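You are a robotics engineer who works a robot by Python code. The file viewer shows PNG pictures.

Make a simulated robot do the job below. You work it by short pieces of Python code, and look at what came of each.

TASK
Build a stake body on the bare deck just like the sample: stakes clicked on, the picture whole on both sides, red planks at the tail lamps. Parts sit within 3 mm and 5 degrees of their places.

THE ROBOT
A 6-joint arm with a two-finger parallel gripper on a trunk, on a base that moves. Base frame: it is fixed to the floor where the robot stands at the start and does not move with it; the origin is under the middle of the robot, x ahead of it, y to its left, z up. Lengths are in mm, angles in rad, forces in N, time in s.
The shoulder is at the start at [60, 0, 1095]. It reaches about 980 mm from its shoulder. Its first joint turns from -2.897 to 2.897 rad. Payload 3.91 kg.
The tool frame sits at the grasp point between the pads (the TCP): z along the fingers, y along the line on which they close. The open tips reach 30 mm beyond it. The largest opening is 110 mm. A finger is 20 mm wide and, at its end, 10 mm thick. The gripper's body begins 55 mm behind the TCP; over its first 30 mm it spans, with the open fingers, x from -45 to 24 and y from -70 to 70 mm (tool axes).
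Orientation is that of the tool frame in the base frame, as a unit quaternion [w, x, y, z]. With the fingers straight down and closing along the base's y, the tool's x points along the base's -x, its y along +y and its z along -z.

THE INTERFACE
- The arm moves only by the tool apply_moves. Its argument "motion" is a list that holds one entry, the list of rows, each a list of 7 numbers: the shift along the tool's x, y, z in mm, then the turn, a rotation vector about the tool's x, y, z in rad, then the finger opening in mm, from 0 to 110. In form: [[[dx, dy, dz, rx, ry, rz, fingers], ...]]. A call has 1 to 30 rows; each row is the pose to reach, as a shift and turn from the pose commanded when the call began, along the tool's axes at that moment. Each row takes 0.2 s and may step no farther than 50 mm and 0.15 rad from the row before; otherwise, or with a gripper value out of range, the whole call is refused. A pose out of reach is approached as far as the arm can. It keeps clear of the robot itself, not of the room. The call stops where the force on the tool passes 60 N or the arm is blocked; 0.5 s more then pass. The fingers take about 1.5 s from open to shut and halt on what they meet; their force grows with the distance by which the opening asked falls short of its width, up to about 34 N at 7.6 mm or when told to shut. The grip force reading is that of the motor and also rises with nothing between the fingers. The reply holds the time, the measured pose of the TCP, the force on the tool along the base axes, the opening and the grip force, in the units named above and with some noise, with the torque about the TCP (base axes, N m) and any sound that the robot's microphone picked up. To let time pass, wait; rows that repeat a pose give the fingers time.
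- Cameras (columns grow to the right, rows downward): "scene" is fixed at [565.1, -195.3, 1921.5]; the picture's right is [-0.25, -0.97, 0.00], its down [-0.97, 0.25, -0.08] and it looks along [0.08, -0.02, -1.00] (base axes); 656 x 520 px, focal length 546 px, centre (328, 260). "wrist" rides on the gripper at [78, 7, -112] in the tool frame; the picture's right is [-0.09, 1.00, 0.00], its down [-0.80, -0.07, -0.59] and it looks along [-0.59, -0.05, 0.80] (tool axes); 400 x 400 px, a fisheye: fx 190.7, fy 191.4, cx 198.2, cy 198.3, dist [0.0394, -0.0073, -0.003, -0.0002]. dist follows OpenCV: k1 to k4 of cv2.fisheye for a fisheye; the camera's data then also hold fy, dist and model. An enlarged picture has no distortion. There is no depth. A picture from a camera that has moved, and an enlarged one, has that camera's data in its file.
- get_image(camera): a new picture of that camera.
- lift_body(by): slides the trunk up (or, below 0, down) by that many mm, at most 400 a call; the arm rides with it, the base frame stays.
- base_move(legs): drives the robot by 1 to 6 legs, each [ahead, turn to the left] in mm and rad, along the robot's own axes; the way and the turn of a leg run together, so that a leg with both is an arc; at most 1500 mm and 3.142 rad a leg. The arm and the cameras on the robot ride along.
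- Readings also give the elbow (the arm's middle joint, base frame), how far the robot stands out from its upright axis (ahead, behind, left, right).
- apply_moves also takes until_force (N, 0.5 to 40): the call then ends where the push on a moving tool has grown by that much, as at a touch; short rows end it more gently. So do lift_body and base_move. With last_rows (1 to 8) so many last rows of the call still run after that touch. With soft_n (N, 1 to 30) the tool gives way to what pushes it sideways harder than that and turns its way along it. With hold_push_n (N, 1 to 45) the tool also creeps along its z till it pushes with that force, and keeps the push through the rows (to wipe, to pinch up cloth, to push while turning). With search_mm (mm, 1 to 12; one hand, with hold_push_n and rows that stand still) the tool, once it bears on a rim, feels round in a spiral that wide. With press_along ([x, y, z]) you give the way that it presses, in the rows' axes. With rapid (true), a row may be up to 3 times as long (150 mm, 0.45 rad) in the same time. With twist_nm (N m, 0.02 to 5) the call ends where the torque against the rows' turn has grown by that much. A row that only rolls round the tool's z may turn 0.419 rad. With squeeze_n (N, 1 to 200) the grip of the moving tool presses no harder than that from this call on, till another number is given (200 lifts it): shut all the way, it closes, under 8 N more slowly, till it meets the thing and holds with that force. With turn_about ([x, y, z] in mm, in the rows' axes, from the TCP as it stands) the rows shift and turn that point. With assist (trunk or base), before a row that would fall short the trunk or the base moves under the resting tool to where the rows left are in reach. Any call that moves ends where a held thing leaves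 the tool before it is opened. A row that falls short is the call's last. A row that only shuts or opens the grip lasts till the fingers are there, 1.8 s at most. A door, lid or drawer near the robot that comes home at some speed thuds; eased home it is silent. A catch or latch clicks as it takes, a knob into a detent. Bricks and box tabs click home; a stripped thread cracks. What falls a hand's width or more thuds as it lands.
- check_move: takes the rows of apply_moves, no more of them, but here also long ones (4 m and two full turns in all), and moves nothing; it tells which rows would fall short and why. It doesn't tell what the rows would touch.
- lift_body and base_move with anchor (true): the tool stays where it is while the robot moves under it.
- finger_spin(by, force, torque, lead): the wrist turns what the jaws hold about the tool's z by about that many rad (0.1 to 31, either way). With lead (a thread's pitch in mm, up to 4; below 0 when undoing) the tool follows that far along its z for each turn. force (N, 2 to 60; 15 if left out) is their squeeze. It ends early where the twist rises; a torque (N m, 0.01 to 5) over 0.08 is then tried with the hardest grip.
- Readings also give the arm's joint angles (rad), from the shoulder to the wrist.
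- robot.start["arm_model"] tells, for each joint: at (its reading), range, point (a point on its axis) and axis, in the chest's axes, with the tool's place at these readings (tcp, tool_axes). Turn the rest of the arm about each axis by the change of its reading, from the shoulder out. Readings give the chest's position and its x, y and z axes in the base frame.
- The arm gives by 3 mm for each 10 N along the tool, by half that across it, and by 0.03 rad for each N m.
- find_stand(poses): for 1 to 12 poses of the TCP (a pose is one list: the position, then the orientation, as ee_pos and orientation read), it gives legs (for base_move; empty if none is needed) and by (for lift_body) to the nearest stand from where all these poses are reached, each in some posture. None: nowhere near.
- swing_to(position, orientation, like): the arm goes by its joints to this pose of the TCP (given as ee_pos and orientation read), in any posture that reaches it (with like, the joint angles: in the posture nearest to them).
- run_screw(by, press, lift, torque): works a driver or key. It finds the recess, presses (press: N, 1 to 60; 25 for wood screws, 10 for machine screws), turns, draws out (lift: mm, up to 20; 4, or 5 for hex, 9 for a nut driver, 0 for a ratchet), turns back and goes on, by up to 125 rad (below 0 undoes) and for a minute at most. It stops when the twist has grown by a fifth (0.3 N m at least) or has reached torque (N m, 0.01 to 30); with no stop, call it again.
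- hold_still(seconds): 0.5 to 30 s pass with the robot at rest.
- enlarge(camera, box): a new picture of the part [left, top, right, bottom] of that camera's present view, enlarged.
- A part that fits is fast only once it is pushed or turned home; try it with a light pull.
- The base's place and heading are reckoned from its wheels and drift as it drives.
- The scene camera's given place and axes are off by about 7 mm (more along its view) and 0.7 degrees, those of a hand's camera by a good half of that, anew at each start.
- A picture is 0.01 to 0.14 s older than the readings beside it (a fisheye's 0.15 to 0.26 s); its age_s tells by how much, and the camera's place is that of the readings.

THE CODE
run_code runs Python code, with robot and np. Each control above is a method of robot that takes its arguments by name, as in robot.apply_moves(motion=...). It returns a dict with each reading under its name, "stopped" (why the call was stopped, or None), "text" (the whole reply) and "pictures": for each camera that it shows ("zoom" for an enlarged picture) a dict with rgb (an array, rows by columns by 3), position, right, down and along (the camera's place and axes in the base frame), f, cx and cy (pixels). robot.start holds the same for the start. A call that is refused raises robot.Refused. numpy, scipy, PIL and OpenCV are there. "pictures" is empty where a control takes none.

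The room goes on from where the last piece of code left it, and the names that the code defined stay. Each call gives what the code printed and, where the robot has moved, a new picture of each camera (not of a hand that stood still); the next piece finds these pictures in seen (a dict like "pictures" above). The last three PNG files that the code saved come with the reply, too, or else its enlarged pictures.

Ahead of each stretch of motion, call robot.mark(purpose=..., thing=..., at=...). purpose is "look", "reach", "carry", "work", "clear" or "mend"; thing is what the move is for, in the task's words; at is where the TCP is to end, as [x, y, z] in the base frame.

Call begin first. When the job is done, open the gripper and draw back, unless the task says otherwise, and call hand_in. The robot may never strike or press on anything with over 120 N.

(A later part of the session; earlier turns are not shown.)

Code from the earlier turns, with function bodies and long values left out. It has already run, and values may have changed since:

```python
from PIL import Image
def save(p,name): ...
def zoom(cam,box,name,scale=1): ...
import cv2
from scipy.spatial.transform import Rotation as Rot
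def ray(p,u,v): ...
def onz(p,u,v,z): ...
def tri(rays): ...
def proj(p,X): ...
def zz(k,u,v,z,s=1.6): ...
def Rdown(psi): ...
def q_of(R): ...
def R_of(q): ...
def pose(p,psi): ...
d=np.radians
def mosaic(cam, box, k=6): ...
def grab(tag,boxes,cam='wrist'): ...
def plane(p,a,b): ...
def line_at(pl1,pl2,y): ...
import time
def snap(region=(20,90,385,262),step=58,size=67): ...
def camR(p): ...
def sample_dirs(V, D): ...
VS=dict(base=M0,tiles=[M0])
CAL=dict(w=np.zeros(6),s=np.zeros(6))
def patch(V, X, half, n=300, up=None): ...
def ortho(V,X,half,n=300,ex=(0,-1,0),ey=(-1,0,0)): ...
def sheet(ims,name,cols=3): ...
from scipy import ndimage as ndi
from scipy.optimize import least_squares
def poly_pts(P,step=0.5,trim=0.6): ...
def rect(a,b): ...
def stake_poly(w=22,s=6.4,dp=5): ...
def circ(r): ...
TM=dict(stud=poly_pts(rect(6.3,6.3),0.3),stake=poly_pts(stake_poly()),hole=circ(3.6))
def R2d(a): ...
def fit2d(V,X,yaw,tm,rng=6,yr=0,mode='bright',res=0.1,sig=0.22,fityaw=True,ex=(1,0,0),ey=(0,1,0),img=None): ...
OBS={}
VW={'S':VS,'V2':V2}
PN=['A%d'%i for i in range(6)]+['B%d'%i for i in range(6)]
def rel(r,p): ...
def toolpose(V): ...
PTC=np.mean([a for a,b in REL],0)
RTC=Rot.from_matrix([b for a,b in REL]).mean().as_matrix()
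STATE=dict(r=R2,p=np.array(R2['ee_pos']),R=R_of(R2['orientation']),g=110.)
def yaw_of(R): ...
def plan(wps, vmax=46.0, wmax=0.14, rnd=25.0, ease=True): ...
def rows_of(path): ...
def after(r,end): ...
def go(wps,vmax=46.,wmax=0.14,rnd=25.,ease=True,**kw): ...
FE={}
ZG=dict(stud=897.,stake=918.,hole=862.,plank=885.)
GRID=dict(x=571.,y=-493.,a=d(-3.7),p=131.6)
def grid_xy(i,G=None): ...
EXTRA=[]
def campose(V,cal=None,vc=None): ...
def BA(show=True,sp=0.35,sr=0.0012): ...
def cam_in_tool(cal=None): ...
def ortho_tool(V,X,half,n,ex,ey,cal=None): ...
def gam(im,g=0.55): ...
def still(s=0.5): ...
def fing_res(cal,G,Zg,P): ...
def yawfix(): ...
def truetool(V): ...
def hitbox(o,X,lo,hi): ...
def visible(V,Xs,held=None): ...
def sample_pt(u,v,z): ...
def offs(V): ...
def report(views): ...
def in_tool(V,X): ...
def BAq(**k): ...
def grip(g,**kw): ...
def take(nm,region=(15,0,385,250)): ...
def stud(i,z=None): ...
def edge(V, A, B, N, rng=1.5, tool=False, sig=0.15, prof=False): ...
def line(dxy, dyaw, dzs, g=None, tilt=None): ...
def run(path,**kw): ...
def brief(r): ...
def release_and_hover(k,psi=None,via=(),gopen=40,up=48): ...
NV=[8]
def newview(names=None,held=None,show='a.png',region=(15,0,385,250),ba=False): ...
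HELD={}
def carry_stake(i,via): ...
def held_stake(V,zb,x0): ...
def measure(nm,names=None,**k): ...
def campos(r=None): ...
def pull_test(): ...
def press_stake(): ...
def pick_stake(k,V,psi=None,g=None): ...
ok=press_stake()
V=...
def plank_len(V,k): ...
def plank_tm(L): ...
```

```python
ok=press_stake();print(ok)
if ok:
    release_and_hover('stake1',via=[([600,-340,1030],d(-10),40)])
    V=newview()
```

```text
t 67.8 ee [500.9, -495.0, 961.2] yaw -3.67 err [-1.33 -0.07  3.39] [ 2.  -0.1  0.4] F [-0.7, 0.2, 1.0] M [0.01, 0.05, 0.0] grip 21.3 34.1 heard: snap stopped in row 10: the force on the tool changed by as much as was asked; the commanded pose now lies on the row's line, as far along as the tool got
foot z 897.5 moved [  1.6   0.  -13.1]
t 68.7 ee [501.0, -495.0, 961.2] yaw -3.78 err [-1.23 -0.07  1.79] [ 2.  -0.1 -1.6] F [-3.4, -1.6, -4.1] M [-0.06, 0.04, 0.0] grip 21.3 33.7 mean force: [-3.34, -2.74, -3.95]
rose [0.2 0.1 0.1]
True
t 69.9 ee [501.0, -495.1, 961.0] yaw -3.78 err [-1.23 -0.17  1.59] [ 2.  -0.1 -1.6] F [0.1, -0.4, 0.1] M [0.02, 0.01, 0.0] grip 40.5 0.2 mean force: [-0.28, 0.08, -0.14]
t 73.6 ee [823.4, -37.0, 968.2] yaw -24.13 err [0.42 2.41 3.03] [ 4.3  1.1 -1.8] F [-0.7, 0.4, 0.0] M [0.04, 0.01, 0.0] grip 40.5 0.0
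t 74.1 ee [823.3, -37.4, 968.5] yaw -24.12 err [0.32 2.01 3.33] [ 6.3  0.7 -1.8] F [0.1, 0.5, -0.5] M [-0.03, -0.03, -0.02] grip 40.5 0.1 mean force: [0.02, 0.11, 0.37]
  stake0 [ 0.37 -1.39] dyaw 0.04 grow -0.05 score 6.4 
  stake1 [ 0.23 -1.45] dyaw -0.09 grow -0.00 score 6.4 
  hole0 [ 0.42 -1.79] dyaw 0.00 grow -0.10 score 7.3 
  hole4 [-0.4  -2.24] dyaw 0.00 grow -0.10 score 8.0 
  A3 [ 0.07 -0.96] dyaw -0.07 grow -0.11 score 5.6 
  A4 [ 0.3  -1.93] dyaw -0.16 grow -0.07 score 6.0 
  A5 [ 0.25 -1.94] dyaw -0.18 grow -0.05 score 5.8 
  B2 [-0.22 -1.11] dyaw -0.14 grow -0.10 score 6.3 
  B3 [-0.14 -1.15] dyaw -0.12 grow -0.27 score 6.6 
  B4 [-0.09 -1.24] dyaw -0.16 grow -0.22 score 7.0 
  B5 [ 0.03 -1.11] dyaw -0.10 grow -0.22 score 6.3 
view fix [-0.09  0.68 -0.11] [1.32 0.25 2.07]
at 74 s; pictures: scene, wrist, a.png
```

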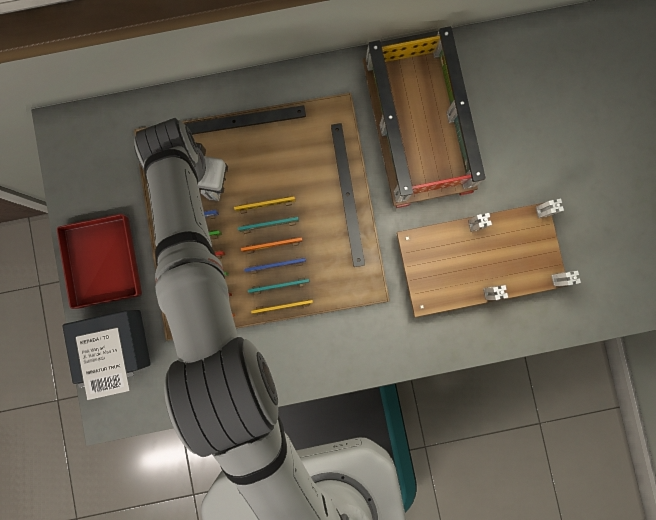

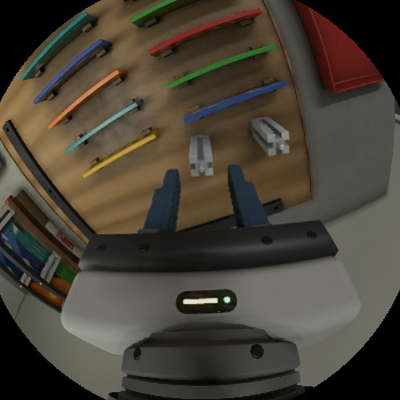

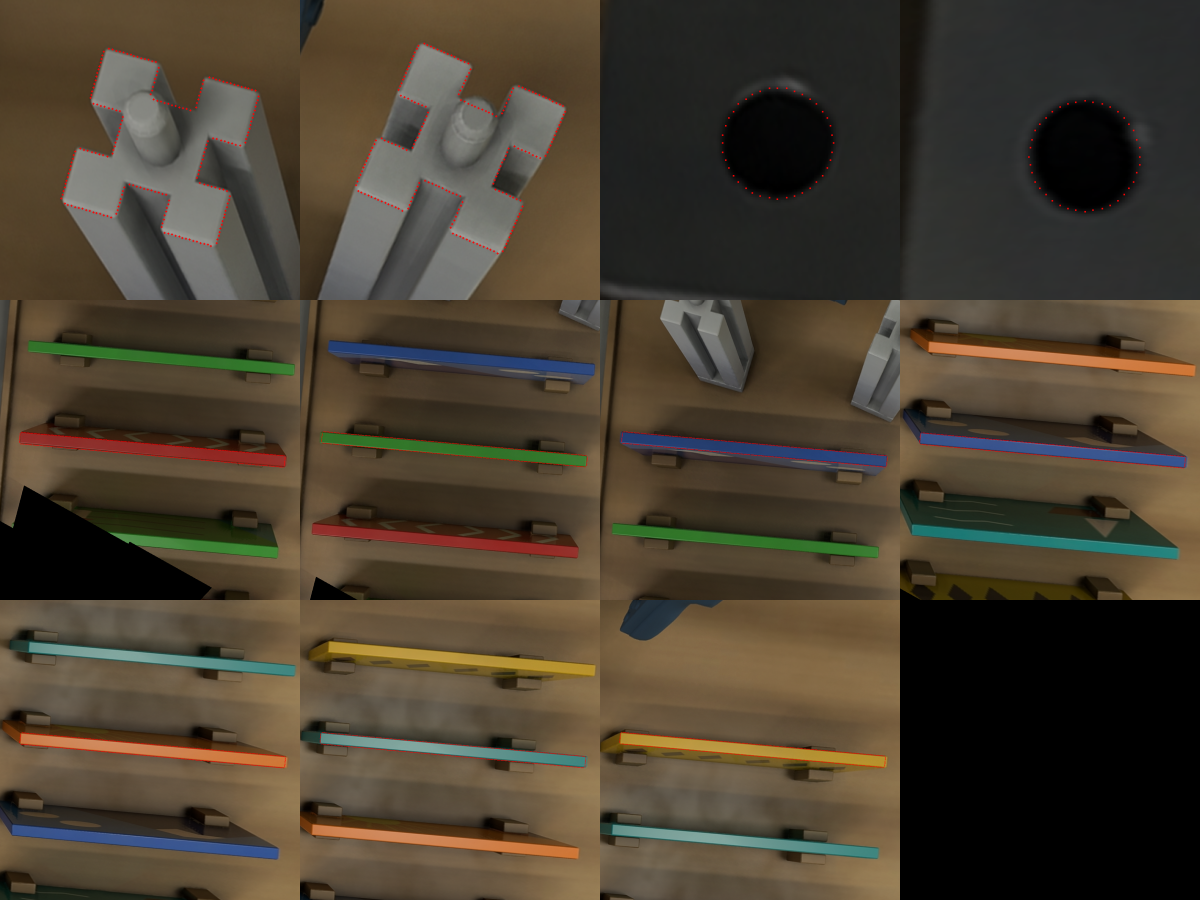

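```python
pick_stake('stake1',V)
carry_stake(0,[([720,-190,992],d(-14),0),([660,-290,993],d(-6),0)])
```

```text
t 75.3 ee [822.4, -40.7, 916.7] yaw -24.13 err [-0.43  0.17  3.25] [ 4.3  1.1 -3.9] F [-0.2, 0.6, -0.1] M [-0.01, 0.01, -0.02] grip 40.5 0.2
t 76.0 ee [822.6, -40.7, 916.4] yaw -24.01 err [-0.23  0.17  2.95] [ 4.3  1.1 -1.9] F [0.2, -0.2, -0.7] M [-0.02, -0.02, -0.02] grip 21.6 33.8 mean force: [0.05, -0.04, -0.08]
stake top in tool [-0.46 -0.4  -1.08]
t 78.7 ee [639.1, -373.7, 972.5] yaw -3.67 err [-0.2  -0.53  2.54] [0.1 2.  0.3] F [0.0, 0.4, -1.0] M [0.0, -0.01, -0.01] grip 21.2 33.9
t 79.2 ee [639.3, -373.4, 972.5] yaw -3.67 err [ 0.   -0.23  2.54] [-1.9  4.1  0.3] F [0.1, 0.3, -0.3] M [-0.03, 0.01, -0.03] grip 21.2 34.4 mean force: [-0.14, -0.27, -0.28]
  stud3 [0.35 0.  ] dyaw 0.00 grow -0.04 score 8.7 
  hole4 [0.13 0.06] dyaw 0.00 grow -0.08 score 7.8 
  hole5 [ 0.   -0.17] dyaw 0.00 grow 0.12 score 5.7 
  B2 [-0.07 -0.41] dyaw -0.03 grow 0.07 score 5.2 
  B3 [-0.07 -0.52] dyaw 0.01 grow -0.06 score 6.5 
  B4 [ 0.13 -0.15] dyaw 0.02 grow 0.01 score 5.8 
  set1 [-0.01  0.19] dyaw -0.38 grow 0.06 score 8.1 
view fix [-0.05 -0.04  0.3 ] [ 0.26  0.71 -0.14]
foot in tool x -0.25 (expected -0.23) y 0.22 width 21.88 peaks [-2.8 -2.  -0. ] [ 39.  49. 119.] sides [ 56. 156.]
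foot [ 639.52 -373.24  910.97] stud [ 639.3  -373.16  900.47] dyaw -0.13912909067430523 tilt [-1.12 -2.73]
at 79 s; pictures: scene, wrist, a.png, b.png
```

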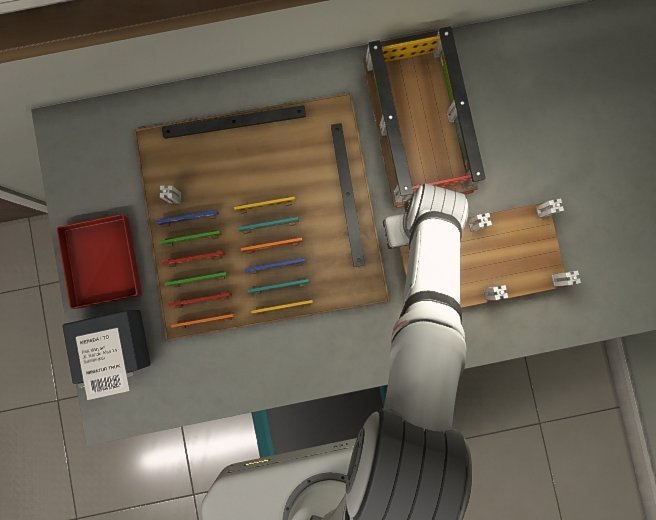

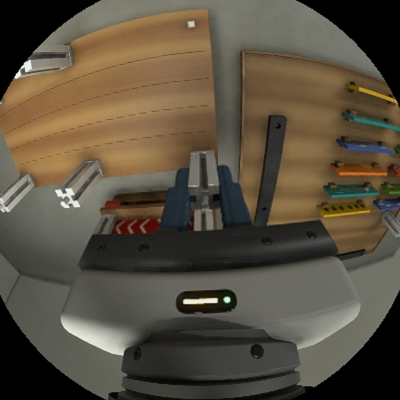

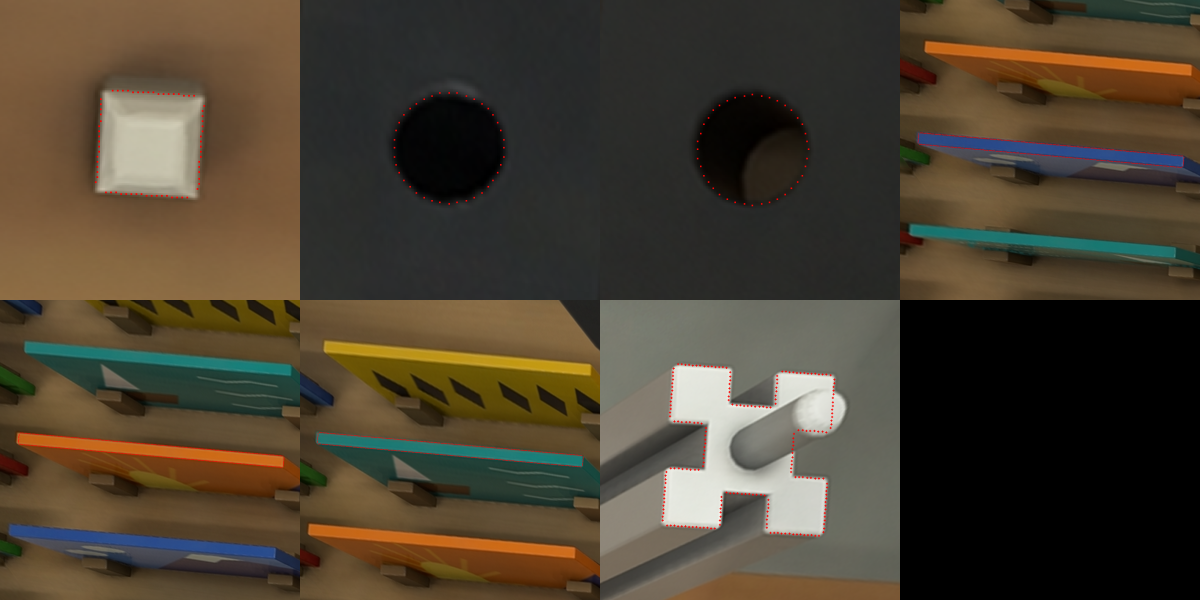

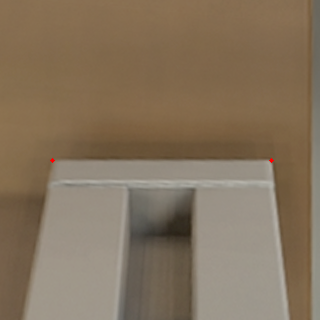

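```python
HELD['dxy']+=[-0.2,0]
ok=press_stake();print(ok)
if ok:
    release_and_hover('stake0',via=[([690,-260,1025],d(-7),40)])
    V=newview()
```

```text
t 81.9 ee [638.6, -372.9, 958.4] yaw -3.67 err [-0.27  0.2   2.54] [-1.9  2.1  2.7] F [0.8, 0.7, 0.6] M [-0.01, -0.03, -0.01] grip 21.2 34.6 heard: snap stopped in row 11: the force on the tool changed by as much as was asked; the commanded pose now lies on the row's line, as far along as the tool got
foot z 897.7 moved [  0.7   1.1 -13.3]
t 82.7 ee [638.6, -372.9, 958.4] yaw -3.67 err [-0.27  0.2   0.94] [-1.9  2.1  2.7] F [-0.6, -0.1, -4.6] M [-0.06, -0.07, -0.01] grip 21.2 34.1 mean force: [-0.22, 0.14, -3.83]
rose [ 0.1 -0.1  0. ]
True
t 83.9 ee [638.8, -373.0, 958.2] yaw -3.67 err [-0.07  0.1   0.74] [-1.9  2.1  2.7] F [-0.2, -0.9, -0.1] M [-0.02, -0.02, 0.01] grip 40.7 0.1 mean force: [-0.39, -0.1, -0.09]
t 87.0 ee [838.2, 36.9, 968.9] yaw -16.10 err [1.34 0.98 3.71] [ 2.  -0.3 -0.6] F [-1.0, 0.4, 0.4] M [0.01, 0.02, 0.02] grip 40.7 0.1
t 87.5 ee [838.5, 36.9, 968.6] yaw -16.10 err [1.64 0.98 3.41] [ 4.  -0.6 -0.6] F [-0.1, 0.0, 0.4] M [-0.02, -0.01, 0.02] grip 40.7 0.0 mean force: [-0.35, 0.25, -0.07]
  stake0 [-0.57  0.56] dyaw 0.05 grow -0.01 score 6.8 
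  hole4 [-0.51 -0.39] dyaw 0.00 grow -0.15 score 7.7 
  A3 [-0.95  0.68] dyaw 0.07 grow -0.10 score 6.0 
  A4 [-0.87  0.32] dyaw -0.06 grow -0.18 score 5.6 
  A5 [-0.76  0.85] dyaw -0.07 grow -0.02 score 5.8 
  B3 [-0.82  0.21] dyaw 0.04 grow -0.24 score 6.5 
  B4 [-0.68  0.2 ] dyaw -0.10 grow -0.24 score 6.7 
  B5 [-0.58  0.47] dyaw 0.00 grow -0.21 score 6.3 
view fix [ 0.45 -0.46 -0.32] [ 0.17 -0.77 -0.73]
at 87 s; pictures: scene, wrist, a.png
```

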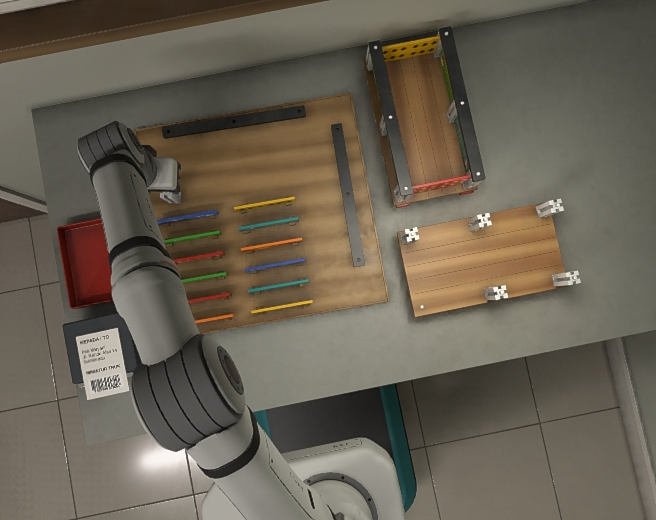

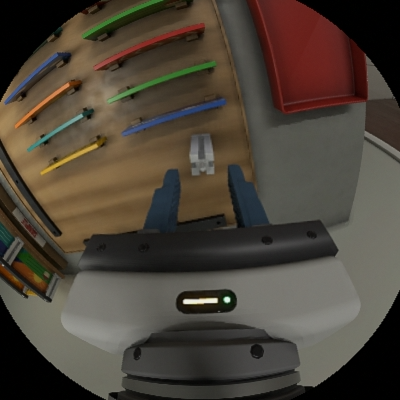

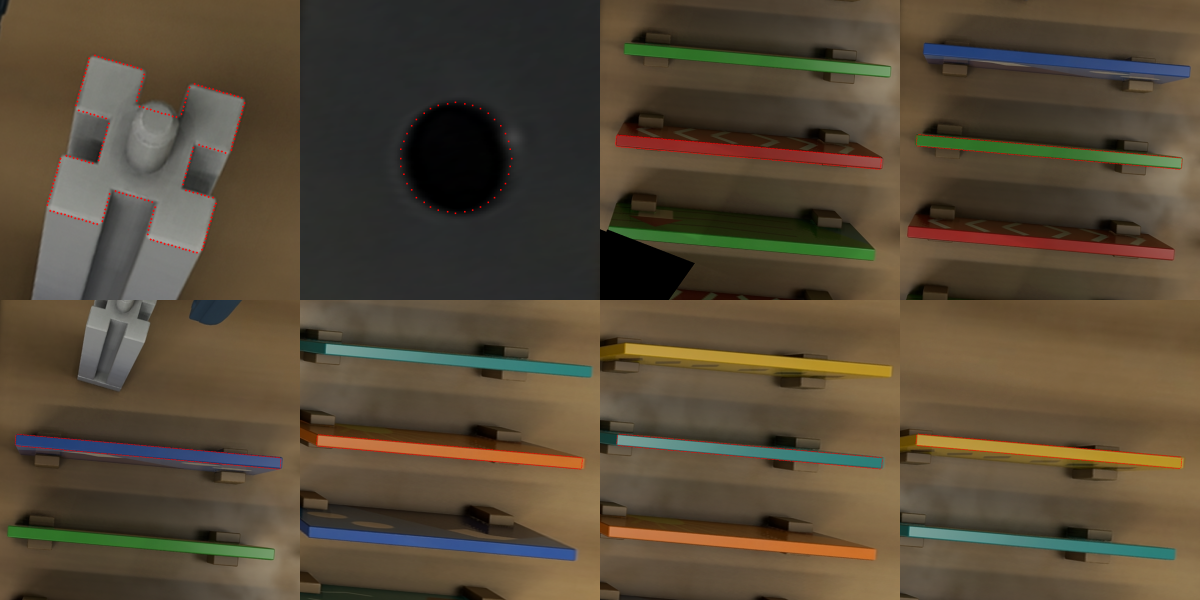

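```python
pick_stake('stake0',V)
carry_stake(3,[([700,-130,995],d(-10),0),([570,-290,993],d(-5),0)])
```

```text
t 88.6 ee [835.5, 36.4, 917.1] yaw -16.10 err [-0.18  0.53  2.44] [ 2.  -0.3 -1.5] F [0.6, -0.3, -0.2] M [0.0, -0.02, 0.01] grip 40.7 0.1
t 89.6 ee [835.8, 36.3, 916.7] yaw -16.10 err [0.12 0.43 2.04] [ 2.  -0.3 -1.5] F [0.8, 0.3, 0.0] M [0.03, 0.02, -0.01] grip 21.3 33.8 mean force: [-0.13, 0.27, 0.13]
stake top in tool [-0.37 -0.47  0.13]
t 92.9 ee [509.8, -364.7, 974.6] yaw -4.01 err [0.25 0.12 4.07] [-2.1 -1.9 -6.1] F [-0.3, 1.6, -0.6] M [0.05, 0.0, 0.03] grip 21.3 34.0
t 93.4 ee [509.9, -364.5, 974.6] yaw -4.01 err [0.35 0.32 4.07] [-2.1 -1.9 -6.1] F [0.4, 0.2, -0.3] M [-0.03, -0.01, 0.01] grip 21.3 34.2 mean force: [0.05, -0.24, -0.19]
  hole5 [-0.82 -1.82] dyaw 0.00 grow -0.12 score 8.5 
  B0 [-0.25 -2.91] dyaw -0.02 grow -0.04 score 6.5 
  B1 [-0.6  -2.93] dyaw 0.02 grow -0.05 score 5.5 
  set4 [-0.41  1.01] dyaw -0.19 grow -0.08 score 8.3 
view fix [-0.55  0.54  1.27] [ 0.78 -0.42  1.48]
foot in tool x -0.28 (expected -0.18) y 0.36 width 21.60 peaks [-0.1] [151.] sides [ 31. 119.]
foot [ 509.59 -364.43  911.7 ] stud [ 509.6  -364.9   900.42] dyaw 0.2336698712291004 tilt [ 3.62 -1.64]
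at 93 s; pictures: scene, wrist, a.png, b.png
```

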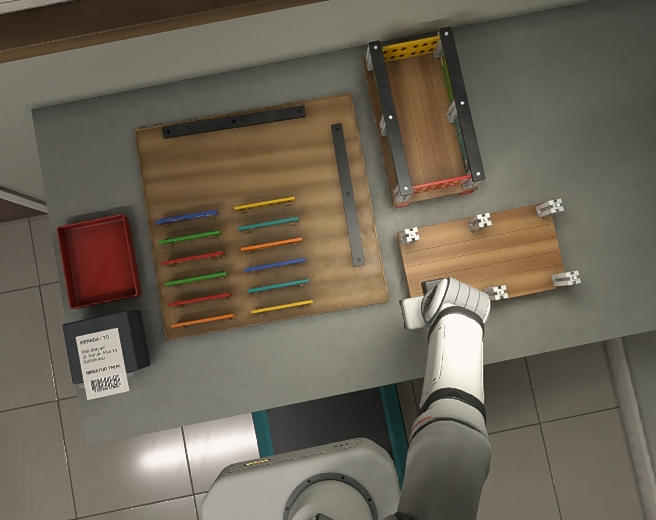

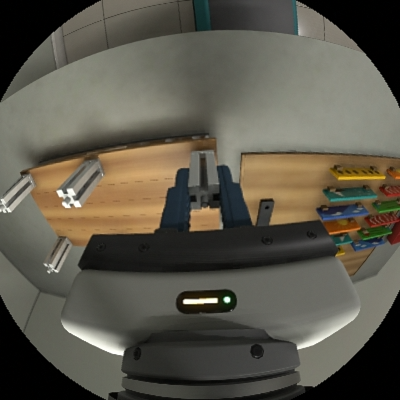

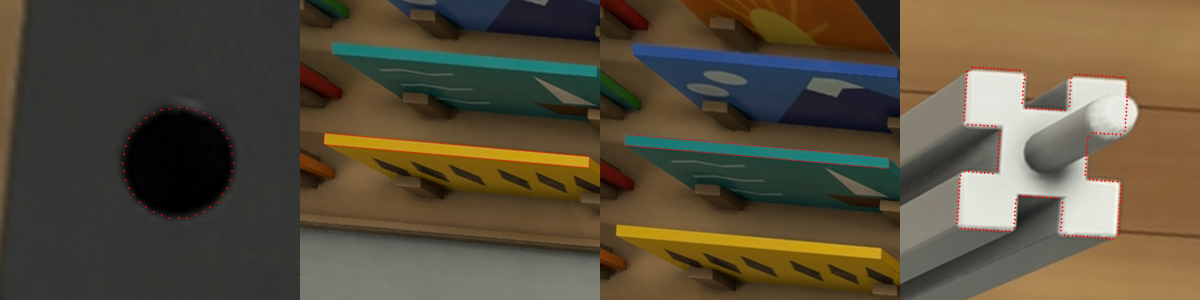

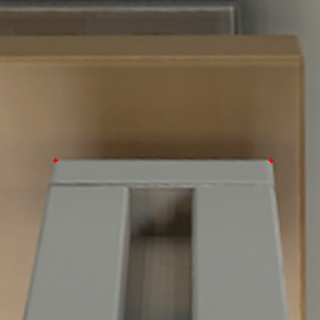

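```python
for k,V_ in VW.items():
    if 'cmd' in V_:
        p,R=truetool(V_);print(k,p-V_['cmd'][0],(Rot.from_matrix(R)*V_['cmd'][1].inv()).as_rotvec()*1000)
HELD['dxy']+=[-0.3,0]
ok=press_stake();print(ok)
CO=np.array([0,0,2.0])
GP=24.
def hover_plank(k,psi,thing_from,via=(),gopen=40,up=48):
    X=FE[k]['X'];p0=STATE['p'].copy()
    robot.mark(purpose='clear',thing=thing_from,at=[float(p0[0]),float(p0[1]),float(p0[2]+up)])
    grip(gopen)
    robot.mark(purpose='reach',thing='plank',at=[float(X[0]),float(X[1]),float(X[2]+9)])
    r=go([(p0+[0,0,up+12],None,gopen)]+list(via)+[(X+[0,0,85]-CO,psi,GP),(X+[0,0,42]-CO,psi,GP)],rnd=20);still()
PY=FE['B0']['yaw'];print(np.degrees(PY))
if ok:
    hover_plank('B0',PY,'stake',via=[([550,-230,1015],d(42),GP)])
    V=newview()
```

```text
V6 [-0.15  1.01 -0.36] [-1.28  2.67  2.37]
V7 [-0.66  0.64 -0.51] [ 1.47  1.48 -2.67]
V8 [-0.23  0.7   1.73] [-2.08  0.86 -5.01]
V9 [-0.18  0.25  1.29] [-0.1  -0.91  3.25]
V10 [-0.23  0.72  0.68] [-3.21 -1.86  0.62]
V11 [0.42 0.92 0.56] [3.62 0.9  2.37]
V12 [-0.14  1.35  1.73] [-4.18 -0.29 -3.75]
V13 [-0.87  0.19  2.15] [ 1.54 -2.83  0.2 ]
V14 [0.02 1.28 3.75] [ 2.6  -0.6  -2.08]
V15 [ 0.02 -0.1   2.37] [-2.75  1.14  2.38]
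V16 [0.98 0.2  2.54] [ 0.17 -1.19 -0.92]
V17 [-0.48  0.31  3.23] [-1.63 -3.62 -3.97]
t 95.9 ee [510.8, -365.0, 958.4] yaw -3.32 err [1.55 0.29 4.07] [-2.1 -1.9  1.9] F [-0.3, -0.3, -3.7] M [-0.03, 0.01, -0.03] grip 21.3 33.7 heard: snap stopped in row 10: the force on the tool changed by as much as was asked; the commanded pose now lies on the row's line, as far along as the tool got
foot z 899.2 moved [  0.   -1.2 -12.5]
t 96.7 ee [510.8, -365.0, 958.4] yaw -3.32 err [1.55 0.29 2.47] [-2.1 -1.9  1.9] F [-0.9, 0.6, -4.6] M [0.0, 0.01, 0.02] grip 21.3 34.0 mean force: [-0.24, 0.16, -5.55]
rose [ 0.  -0.1  0. ]
True
84.96999913516864
t 97.9 ee [510.9, -365.1, 958.2] yaw -3.32 err [1.65 0.19 2.27] [-2.1 -1.9  1.9] F [-0.6, 0.0, 0.7] M [0.03, 0.01, -0.02] grip 40.4 0.1 mean force: [-0.29, -0.01, -0.15]
t 101.4 ee [576.5, -112.3, 928.8] yaw 84.81 err [-0.53  1.67  6.66] [ 2.8 -0.1 -2.8] F [0.3, 0.7, -1.0] M [0.03, -0.01, 0.0] grip 24.5 0.1
t 101.9 ee [576.7, -112.2, 929.0] yaw 84.81 err [-0.33  1.77  6.86] [ 2.8 -0.1 -2.8] F [-1.0, -0.3, 0.4] M [-0.02, 0.01, -0.02] grip 24.5 0.0 mean force: [-0.09, -0.04, 0.4]
  B0 [0.77 1.55] dyaw -0.04 grow -0.04 score 7.2 
  B2 [0.64 1.58] dyaw 0.03 grow -0.13 score 5.8 
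  B3 [0.26 1.68] dyaw 0.05 grow -0.05 score 6.5 
  B4 [0.31 1.62] dyaw 0.08 grow 0.03 score 6.6 
  B5 [0.12 1.63] dyaw 0.03 grow 0.08 score 6.2 
view fix [-0.64 -1.34  0.33] [-0.97 -0.13 -0.42]
at 102 s; pictures: scene, wrist, a.png
```

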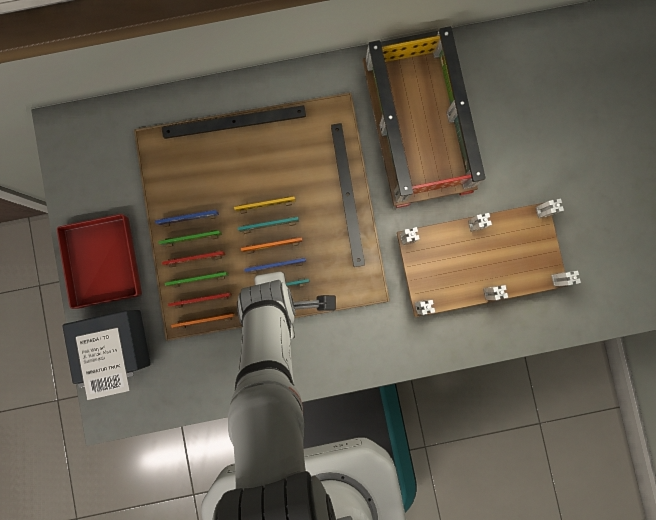

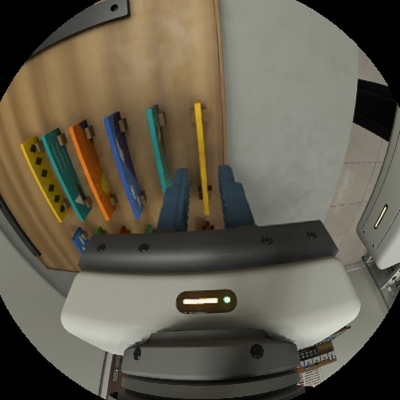

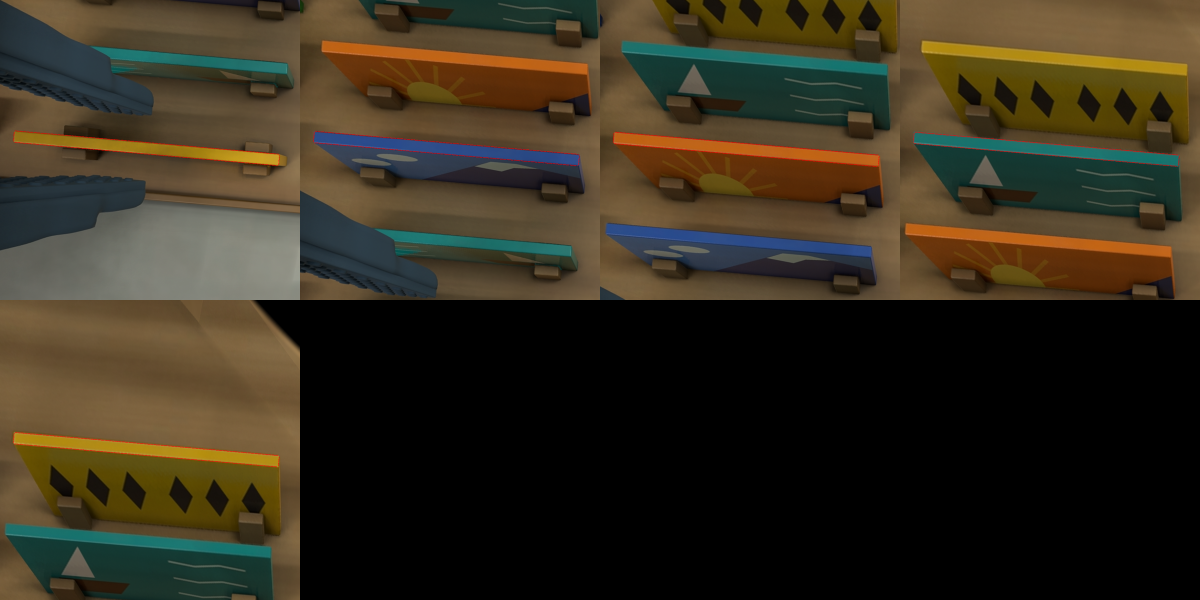

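```python
M1=mosaic('scene',[390,190,590,325]);VS1=dict(base=M1,tiles=[M1])
vis=[]
for i in range(6):
    F=FE['set%d'%i];f=fit2d(VS1,F['X'],GRID['a'],TM['stake'],rng=2,yr=d(1));vis.append(f['vis']);OBS[('S','set%d'%i)]=f;F['yaw']=f['yaw']
    print(i,(f['X']-F['X'])[:2],'dyaw %.2f grow %.2f score %.1f'%(np.degrees(f['yaw']-GRID['a']),f['grow'],f['score']))
sheet(vis,'a.png',3)
for k in PN:
    OBS[('S',k)]=fit2d(VS,FE[k]['X'],FE[k]['yaw'],TM['plank'],rng=1.5,mode='abs',res=0.12)
# drop plank fits made with the too-long outline
for (v,k) in list(OBS):
    if k in PN and v in('V2','V3','V4','V5','V8','V10','V11','V12'): OBS[(v,k)]['w']=0.4
SETD={i:np.zeros(2) for i in range(6)}
def BA(show=True,sp=0.8,sr=0.0015,last=14):
    views=sorted({v for v,f in OBS if v!='S'},key=lambda s:int(s[1:]));fs=sorted({f for v,f in OBS if not f.startswith(('stud','set'))});zg=sorted(ZG)
    x0=np.r_[CAL['w'],CAL['s'],[GRID[k] for k in 'xyap'],[ZG[k] for k in zg],np.concatenate([SETD[i] for i in range(6)]),np.concatenate([FE[f]['X'][:2] for f in fs]),np.concatenate([VW[v].get('vc',np.zeros(6)) for v in views])]
    allv=views+['S'];R0=np.array([camR(VW[v]['base']) for v in allv]);O0=np.array([VW[v]['base']['position'] for v in allv],float)
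    names=fs+['stud%d'%i for i in range(6)]+['set%d'%i for i in range(6)]
    keys=list(OBS);iv=np.array([allv.index(v) for v,f in keys]);jf=np.array([names.index(f) for v,f in keys]);D=np.array([OBS[k]['d'] for k in keys]);W=np.array([OBS[k].get('w',1) for k in keys])
    zi=np.array([zg.index(FE[f]['zg']) for f in names]);k0=16+len(zg);k1=k0+12;k2=k1+2*len(fs)
    def unpack(x):
        cal=dict(w=x[:6],s=x[6:12]);G=dict(zip('xyap',x[12:16]));Zg=dict(zip(zg,x[16:k0]));g=np.array([grid_xy(i,G) for i in range(6)])
        P=np.c_[np.r_[x[k1:k2].reshape(-1,2),g,g+x[k0:k1].reshape(6,2)],x[16:k0][zi]]
        return cal,G,Zg,P,x[k2:].reshape(-1,6)
    def res(x,raw=False):
        cal,G,Zg,P,vc=unpack(x);n=len(views)
        c=np.r_[np.tile(cal['w'],(n,1)),[cal['s']]];v=np.r_[vc,np.zeros((1,6))]
        O=O0+np.einsum('nij,nj->ni',R0,c[:,:3])+v[:,:3];R=Rot.from_rotvec(v[:,3:]).as_matrix()@R0@Rot.from_rotvec(c[:,3:]).as_matrix()
        X=np.einsum('nji,nj->ni',R[iv],P[jf]-O[iv]);L=np.linalg.norm(X,axis=1);e=X-D*L[:,None]
        if raw: return dict(zip(keys,np.linalg.norm(e,axis=1)))
        s=np.where(iv==n,0.12,0.04+L*0.0005)/W
        out=[(e/s[:,None]).ravel(),(vc/np.r_[[sp]*3,[sr]*3]).ravel(),cal['w']/np.r_[[5]*3,[.008]*3],cal['s']/np.r_[[12]*3,[.02]*3],x[k0:k1]/0.25]
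        for fn in EXTRA: out.append(fn(cal,G,Zg,P))
        return np.concatenate(out)
    s=least_squares(res,x0,loss='soft_l1',f_scale=1.5,x_scale='jac',max_nfev=25)
    cal,G,Zg,P,vc=unpack(s.x);CAL.update({k:v.copy() for k,v in cal.items()});GRID.update(G);ZG.update(Zg)
    for f,X in zip(names,P): FE[f]['X']=X.copy()
    for i in range(6): SETD[i]=s.x[k0+2*i:k0+2*i+2].copy()
    for v,c in zip(views,vc): VW[v]['vc']=c.copy()
    rr=res(s.x,True)
    if show:
        sd=np.sqrt(np.diag(np.linalg.pinv(s.jac.T@s.jac)))
        print('cost',round(s.cost,1),'n',len(keys),'cam in tool',PTC+RTC@CAL['w'][:3],'+-',sd[:3],'rot mrad',CAL['w'][3:]*1000,'+-',sd[3:6]*1000)
        print('grid',np.round([G['x'],G['y'],np.degrees(G['a']),G['p']],2),{k:round(float(v),1) for k,v in Zg.items()});print('set offsets',*[SETD[i] for i in range(6)])
        print('worst',[(k,round(float(v),2)) for k,v in sorted(rr.items(),key=lambda kv:-kv[1])[:6]])
    print('residuals',{k[1]:round(float(v),2) for k,v in rr.items() if k[0]==views[-1]})
def BAq(**k): BA(**k)
t0=time.time();BA();print(time.time()-t0)
```

```text
0 [0.01 0.02] dyaw 0.20 grow 0.00 score 9.4
1 [0.05 0.  ] dyaw -0.24 grow 0.01 score 9.3
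2 [ 0.06 -0.05] dyaw -0.04 grow -0.02 score 7.9
3 [0.06 0.02] dyaw 0.46 grow 0.02 score 9.6
4 [ 0.07 -0.06] dyaw 0.03 grow 0.03 score 9.4
5 [ 0.06 -0.08] dyaw 0.02 grow -0.02 score 7.8
cost 51.2 n 153 cam in tool [  81.52    2.4  -111.98] +- [0.17 0.2  0.39] rot mrad [ 1.48 -0.39 -1.1 ] +- [0.96 0.79 0.86]
grid [ 566.18 -498.65   -3.67  130.  ] {'hole': 862.2, 'plank': 881.9, 'set': 959.2, 'stake': 917.1, 'stud': 900.4}
set offsets [-0.03  0.02] [-0.01 -0.02] [ 0.01 -0.04] [0.01 0.02] [ 0.03 -0.02] [ 0.   -0.05]
worst [(('V12', 'A5'), 0.58), (('S', 'A4'), 0.53), (('V14', 'A5'), 0.5), (('V12', 'B5'), 0.44), (('V12', 'B3'), 0.42), (('V12', 'B4'), 0.38)]
residuals {'B0': 0.0, 'B2': 0.13, 'B3': 0.1, 'B4': 0.08, 'B5': 0.06}
0.3235905170440674
at 102 s; pictures: a.png
```

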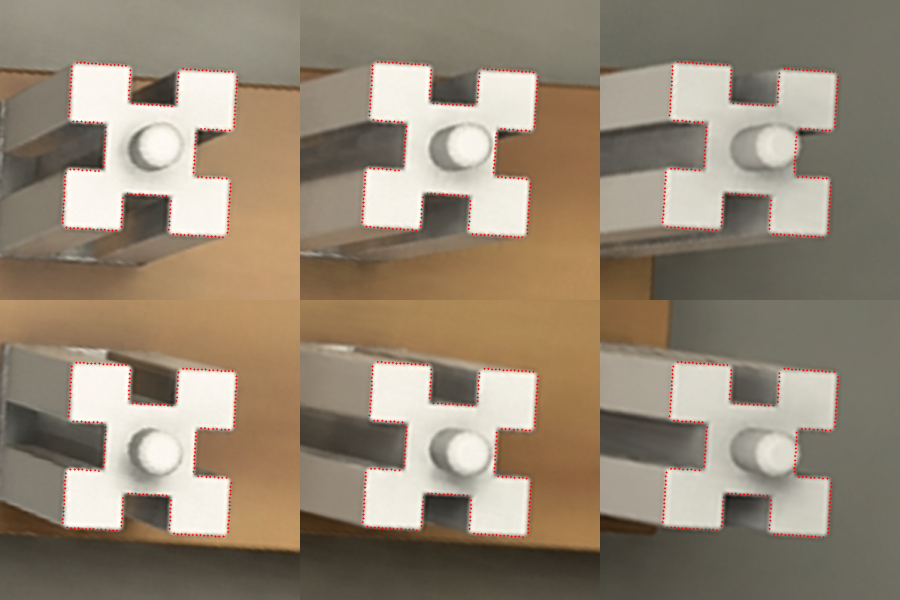

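```python
def sync(V):
    pt,Rt=truetool(V);STATE['p']=np.r_[STATE['p'][:2],pt[2]]
CO=np.zeros(3)
def wrap(a): return (a+np.pi)%(2*np.pi)-np.pi
def pick_plank(k,V,psi):
    assert ('V%d'%NV[0],k) in OBS,'plank not seen'
    sync(V);X=FE[k]['X']+[0,0,9];pt,Rt=truetool(V);dl=X-pt
    robot.mark(purpose='reach',thing='plank',at=[float(x) for x in X])
    Rn=Rot.from_euler('z',wrap(psi-yaw_of(Rt)))*STATE['R']
    r=go([(STATE['p']+[dl[0],dl[1],-8],Rn,16),(STATE['p']+dl,Rn,16)],vmax=22,rnd=4)
    if r['stopped']: raise RuntimeError('stopped')
    r=grip(0);FE[k]['live']=False
    assert 3<r['grip_width']<6.5
BAY=dict(front=(0,3),rear=(2,5),farF=(0,1),farR=(1,2),nearF=(3,4),nearR=(4,5))
def bay_c(b): return (FE['set%d'%BAY[b][0]]['X']+FE['set%d'%BAY[b][1]]['X'])/2
HP=((-60,-3.5,8),(60,3.5,38))
def carry_plank(b,psi,via):
    T=bay_c(b)+[0,0,37+4];p0=STATE['p'].copy()
    robot.mark(purpose='carry',thing='plank',at=[float(T[0]),float(T[1]),float(T[2]-32)])
    r=go([(p0+[0,0,60],None,0)]+list(via)+[(T+[0,0,26],psi,0),(T,psi,0)],rnd=14);still()
    HELD.update(b=b,psi=psi)
pick_plank('B0',V,PY)
carry_plank('front',GRID['a'],[([577,-230,1020],d(42),0)])
V=newview(held=HP)
pt,Rt=truetool(V)
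Image.fromarray(gam(patch(V,pt+Rt@[55,0,35],35,800)['rgb'],0.8)).save('b.png')
Image.fromarray(gam(ortho_tool(V,[20,0,9],50,1000,(1,0,0),(0,-1,0)),0.7)[350:650]).save('c.png')
```

```text
t 102.9 ee [576.4, -113.3, 891.6] yaw 84.81 err [-0.66  1.23  0.68] [ 1.5  1.4 -5.4] F [-0.2, -0.6, 0.1] M [0.03, 0.0, 0.01] grip 16.4 0.0
t 103.6 ee [577.6, -114.0, 892.1] yaw 84.81 err [0.54 0.53 1.18] [ 1.5  1.4 -5.4] F [0.1, 0.0, -0.4] M [-0.01, -0.01, 0.01] grip 3.7 34.2 mean force: [-0.01, -0.31, 0.07]
t 106.9 ee [574.6, -368.1, 1000.2] yaw -3.78 err [0.11 0.8  0.02] [ 6.  -0.2 -2. ] F [0.5, -0.5, 0.2] M [0.03, -0.02, 0.01] grip 3.7 33.6
t 107.4 ee [574.6, -368.0, 1000.3] yaw -3.55 err [0.11 0.9  0.12] [ 4.  -0.1  2.1] F [-0.9, -0.2, -0.8] M [0.02, 0.03, 0.01] grip 3.7 33.6 mean force: [-0.36, -0.14, -0.07]
  hole5 [-0.61 -0.9 ] dyaw 0.00 grow 0.06 score 6.4 
  B1 [-0.66 -1.67] dyaw 0.10 grow -0.10 score 5.7 
  B2 [-0.45 -1.56] dyaw 0.06 grow -0.10 score 5.0 
  B3 [-0.85 -1.37] dyaw 0.10 grow 0.01 score 6.2 
  set2 [-0.43 -0.25] dyaw 0.35 grow 0.12 score 6.7 
  set3 [-0.3  -0.59] dyaw 0.08 grow -0.04 score 7.1 
  set4 [-0.29 -0.41] dyaw -0.06 grow 0.00 score 8.3 
residuals {'hole5': 0.07, 'B1': 0.12, 'B2': 0.22, 'B3': 0.1, 'set2': 0.05, 'set3': 0.02, 'set4': 0.03}
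view fix [0.16 0.43 0.4 ] [ 0.91 -0.32  0.25]
at 107 s; pictures: scene, wrist, a.png, b.png, c.png
```

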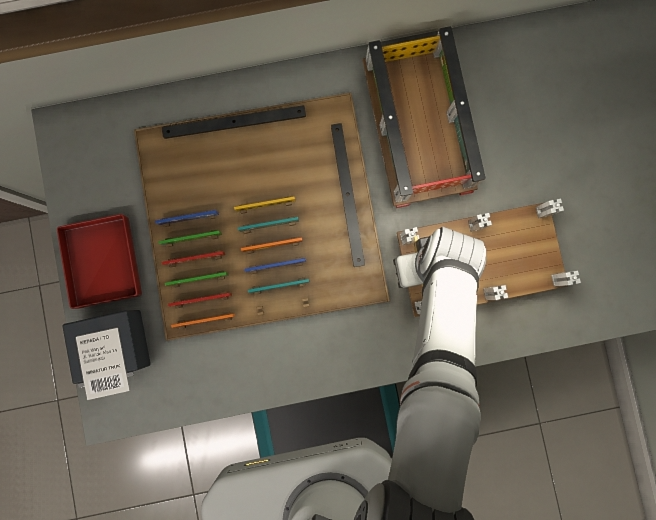

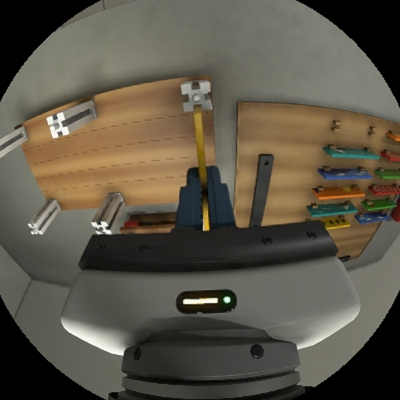

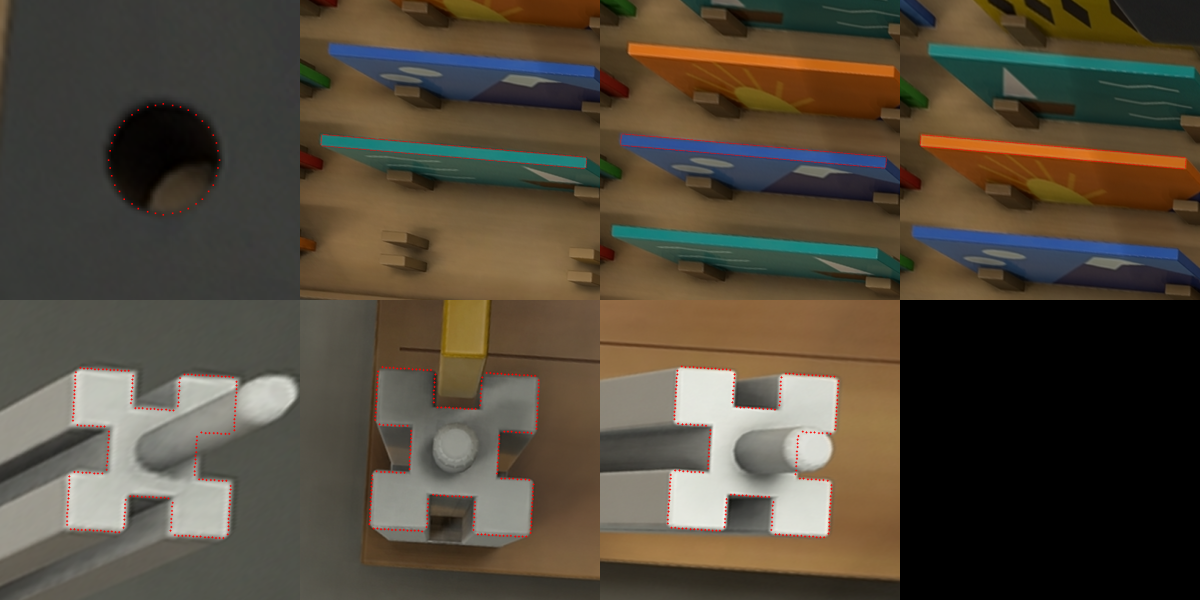

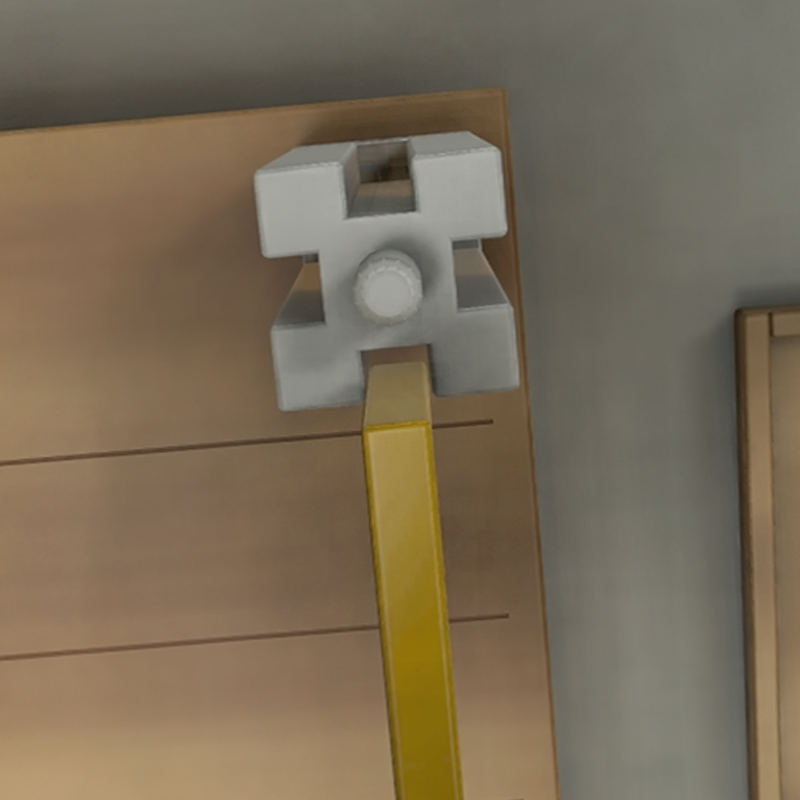

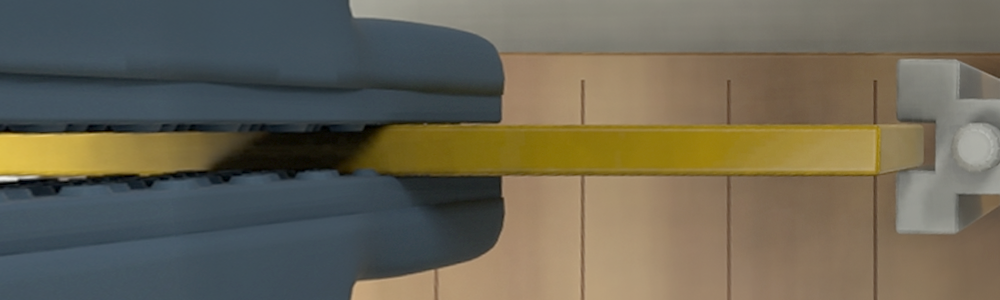

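```python
def held_plank(V,zt=9.,show='b.png'):
    zb=zt+28
    def sides(x0,x1,z0,z1,rng=0.9):
        a=edge(V,[x0,-2.5,z0],[x1,-2.5,z1],[0,1,0],rng,True);b=edge(V,[x0,2.5,z0],[x1,2.5,z1],[0,1,0],rng,True)
        return (a[0]+b[0])/2,5+b[0]-a[0]
    s=[sides(x,x+6,zt,zt) for x in(22,31,40,49)]
    ot,gt=edge(V,[58,-1.5,zt],[58,1.5,zt],[1,0,0],2.3,True,prof=True)
    # the end's lower edge lies on the same vertical as its upper edge
    ob,gb=edge(V,[58,-1.5,zb],[58,1.5,zb],[1,0,0],2.3,True,prof=True)
    k=np.abs(ot)<=2.3;gb2=ndi.maximum_filter1d(gb,13);j=np.where(k)[0][np.sqrt(gt*gb2)[k].argmax()]
    xt=58+ot[j];w=np.abs(ob-ot[j])<=0.4;xb=58+ob[w][gb[w].argmax()]
    yb=sides(xb,xb,zb-7,zb-1)
    sl=np.polyfit([25,34,43,52],[a for a,b in s],1)
    print('top y',np.round([a for a,b in s],2),'w',np.round([b for a,b in s],2),'slope mrad %.1f'%(sl[0]*1000),'end top x %.2f bottom x %.2f y %.2f w %.2f'%(xt,xb,*yb))
    im=gam(ortho_tool(V,[58,0,zb],15,450,(1,0,0),(0,-1,0)),0.7).copy()
    for y in(-2.5,2.5): cv2.circle(im,(int(round(224.5+(xb-58)*15)),int(round(224.5-(yb[0]+y)*15))),2,(255,0,0),-1)
    if show: Image.fromarray(im).save(show)
    return dict(xb=xb,xt=xt,yb=yb[0],ytop=np.polyval(sl,58),slope=sl[0],zb=zb)
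def plank_offsets(V,hp):
    pt,Rt=truetool(V);b=HELD['b']
    ye=float(np.clip(0.5*(hp['yb']+hp['ytop']),-0.5,0.5));yf=ye-116*float(np.clip(hp['slope'],-0.004,0.004))*0.5
    N=pt+Rt@[hp['xb'],ye,hp['zb']];Fa=pt+Rt@[hp['xb']-116.1,yf,hp['zb']]
    A,B=[FE['set%d'%i]['X'] for i in BAY[b]]
    if np.linalg.norm(A-N)>np.linalg.norm(B-N): A,B=B,A
    u=(A-B)/np.linalg.norm(A-B);n=np.array([-u[1],u[0],0]);C=(A+B)/2;M=(N+Fa)/2
    ln,lf=(N-C)@n,(Fa-C)@n
    print('along %.2f, across near %.2f far %.2f, height near %.1f far %.1f'%((M-C)@u,ln,lf,N[2]-C[2],Fa[2]-C[2]),'tilt',Rt[:2,2]*1000)
    HELD.update(dxy=(C-M)[:2],dyaw=-(ln-lf)/116.1,h=M[2]-C[2],err=(abs((M-C)@u),max(abs(ln),abs(lf))),tilt=np.cross(Rt[:,2],[0,0,-1.]),pt=pt)
hp=held_plank(V);plank_offsets(V,hp);print(HELD)
```

```text
top y [-0.06 -0.06 -0.08  0.16] w [5.08 5.08 5.12 4.64] slope mrad 7.1 end top x 57.62 bottom x 57.94 y -0.12 w 5.68
along -0.00, across near -0.16 far 0.01, height near 3.5 far 3.4 tilt [-0.46  3.75]
{'it': array([-0.18, -0.23,  0.06]), 'Fw': array([ 509.59, -364.43,  911.7 ]), 'dxy': array([-0.01, -0.08]), 'dyaw': np.float64(0.001486569946909511), 'i': 3, 'b': 'front', 'psi': np.float64(-0.06407794753295938), 'h': np.float64(3.4383506005561912), 'err': (np.float64(0.003328233839458304), np.float64(0.16376641691413416)), 'tilt': array([-0., -0., -0.]), 'pt': array([ 574.39, -368.88,  999.61])}
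at 107 s; pictures: b.png
```

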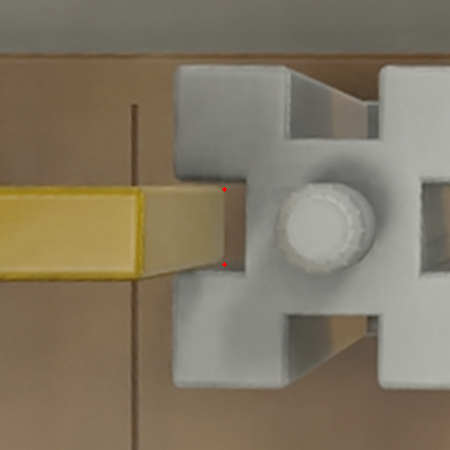

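```python
def plank_offsets(V,hp):
    pt,Rt=truetool(V);b=HELD['b']
    ye=-0.07
    N=pt+Rt@[hp['xb'],ye,hp['zb']];Fa=pt+Rt@[hp['xb']-116.1,ye,hp['zb']]
    A,B=[FE['set%d'%i]['X'] for i in BAY[b]]
    if np.linalg.norm(A-N)>np.linalg.norm(B-N): A,B=B,A
    u=(A-B)/np.linalg.norm(A-B);n=np.array([-u[1],u[0],0]);C=(A+B)/2;M=(N+Fa)/2
    ln,lf=(N-C)@n,(Fa-C)@n
    print('along %.2f, across near %.2f far %.2f, height near %.1f far %.1f'%((M-C)@u,ln,lf,N[2]-C[2],Fa[2]-C[2]),'tilt',Rt[:2,2]*1000)
    HELD.update(dxy=(C-M)[:2],dyaw=-(ln-lf)/116.1,h=M[2]-C[2],err=(abs((M-C)@u),max(abs(ln),abs(lf))),pt=pt)
def slide_plank(upper,uf=4):
    h=HELD['h'];D=h+(28 if upper else 56);c0=campos()
    robot.mark(purpose='carry',thing='plank',at=[float(HELD['pt'][0]+HELD['dxy'][0]),float(HELD['pt'][1]+HELD['dxy'][1]),float(HELD['pt'][2]-D)])
    dz=list(np.linspace(0,h+2.5,int(np.ceil((h+2.5)/1.4))+1)[1:])
    dz+=list(np.linspace(h+2.5,D-3,int(np.ceil((D-5.5-h)/4.9))+1)[1:])+[D-1.2,D+0.2,D+1.5,D+2.8,D+4]
    r=run(line(HELD['dxy'],HELD['dyaw'],dz),until_force=uf)
    c=campos()-c0;print('went',c,'needed',round(D,1));HELD['left']=D+c[2]
    return abs(HELD['left'])<1.8
plank_offsets(V,hp)
ok=slide_plank(False);print(ok)
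```

```text
along -0.00, across near -0.09 far -0.15, height near 3.5 far 3.4 tilt [-0.46  3.75]
t 112.3 ee [575.3, -369.4, 939.5] yaw -3.55 err [ 0.82 -0.38  0.12] [ 3.9 -2.1  2.6] F [0.1, 0.4, 0.8] M [0.01, -0.07, -0.01] grip 3.7 34.1 stopped in row 21: the force on the tool changed by as much as was asked; the commanded pose now lies on the row's line, as far along as the tool got
went [ -0.4   0.2 -59.5] needed 59.4
True
at 112 s; pictures: scene, wrist
```

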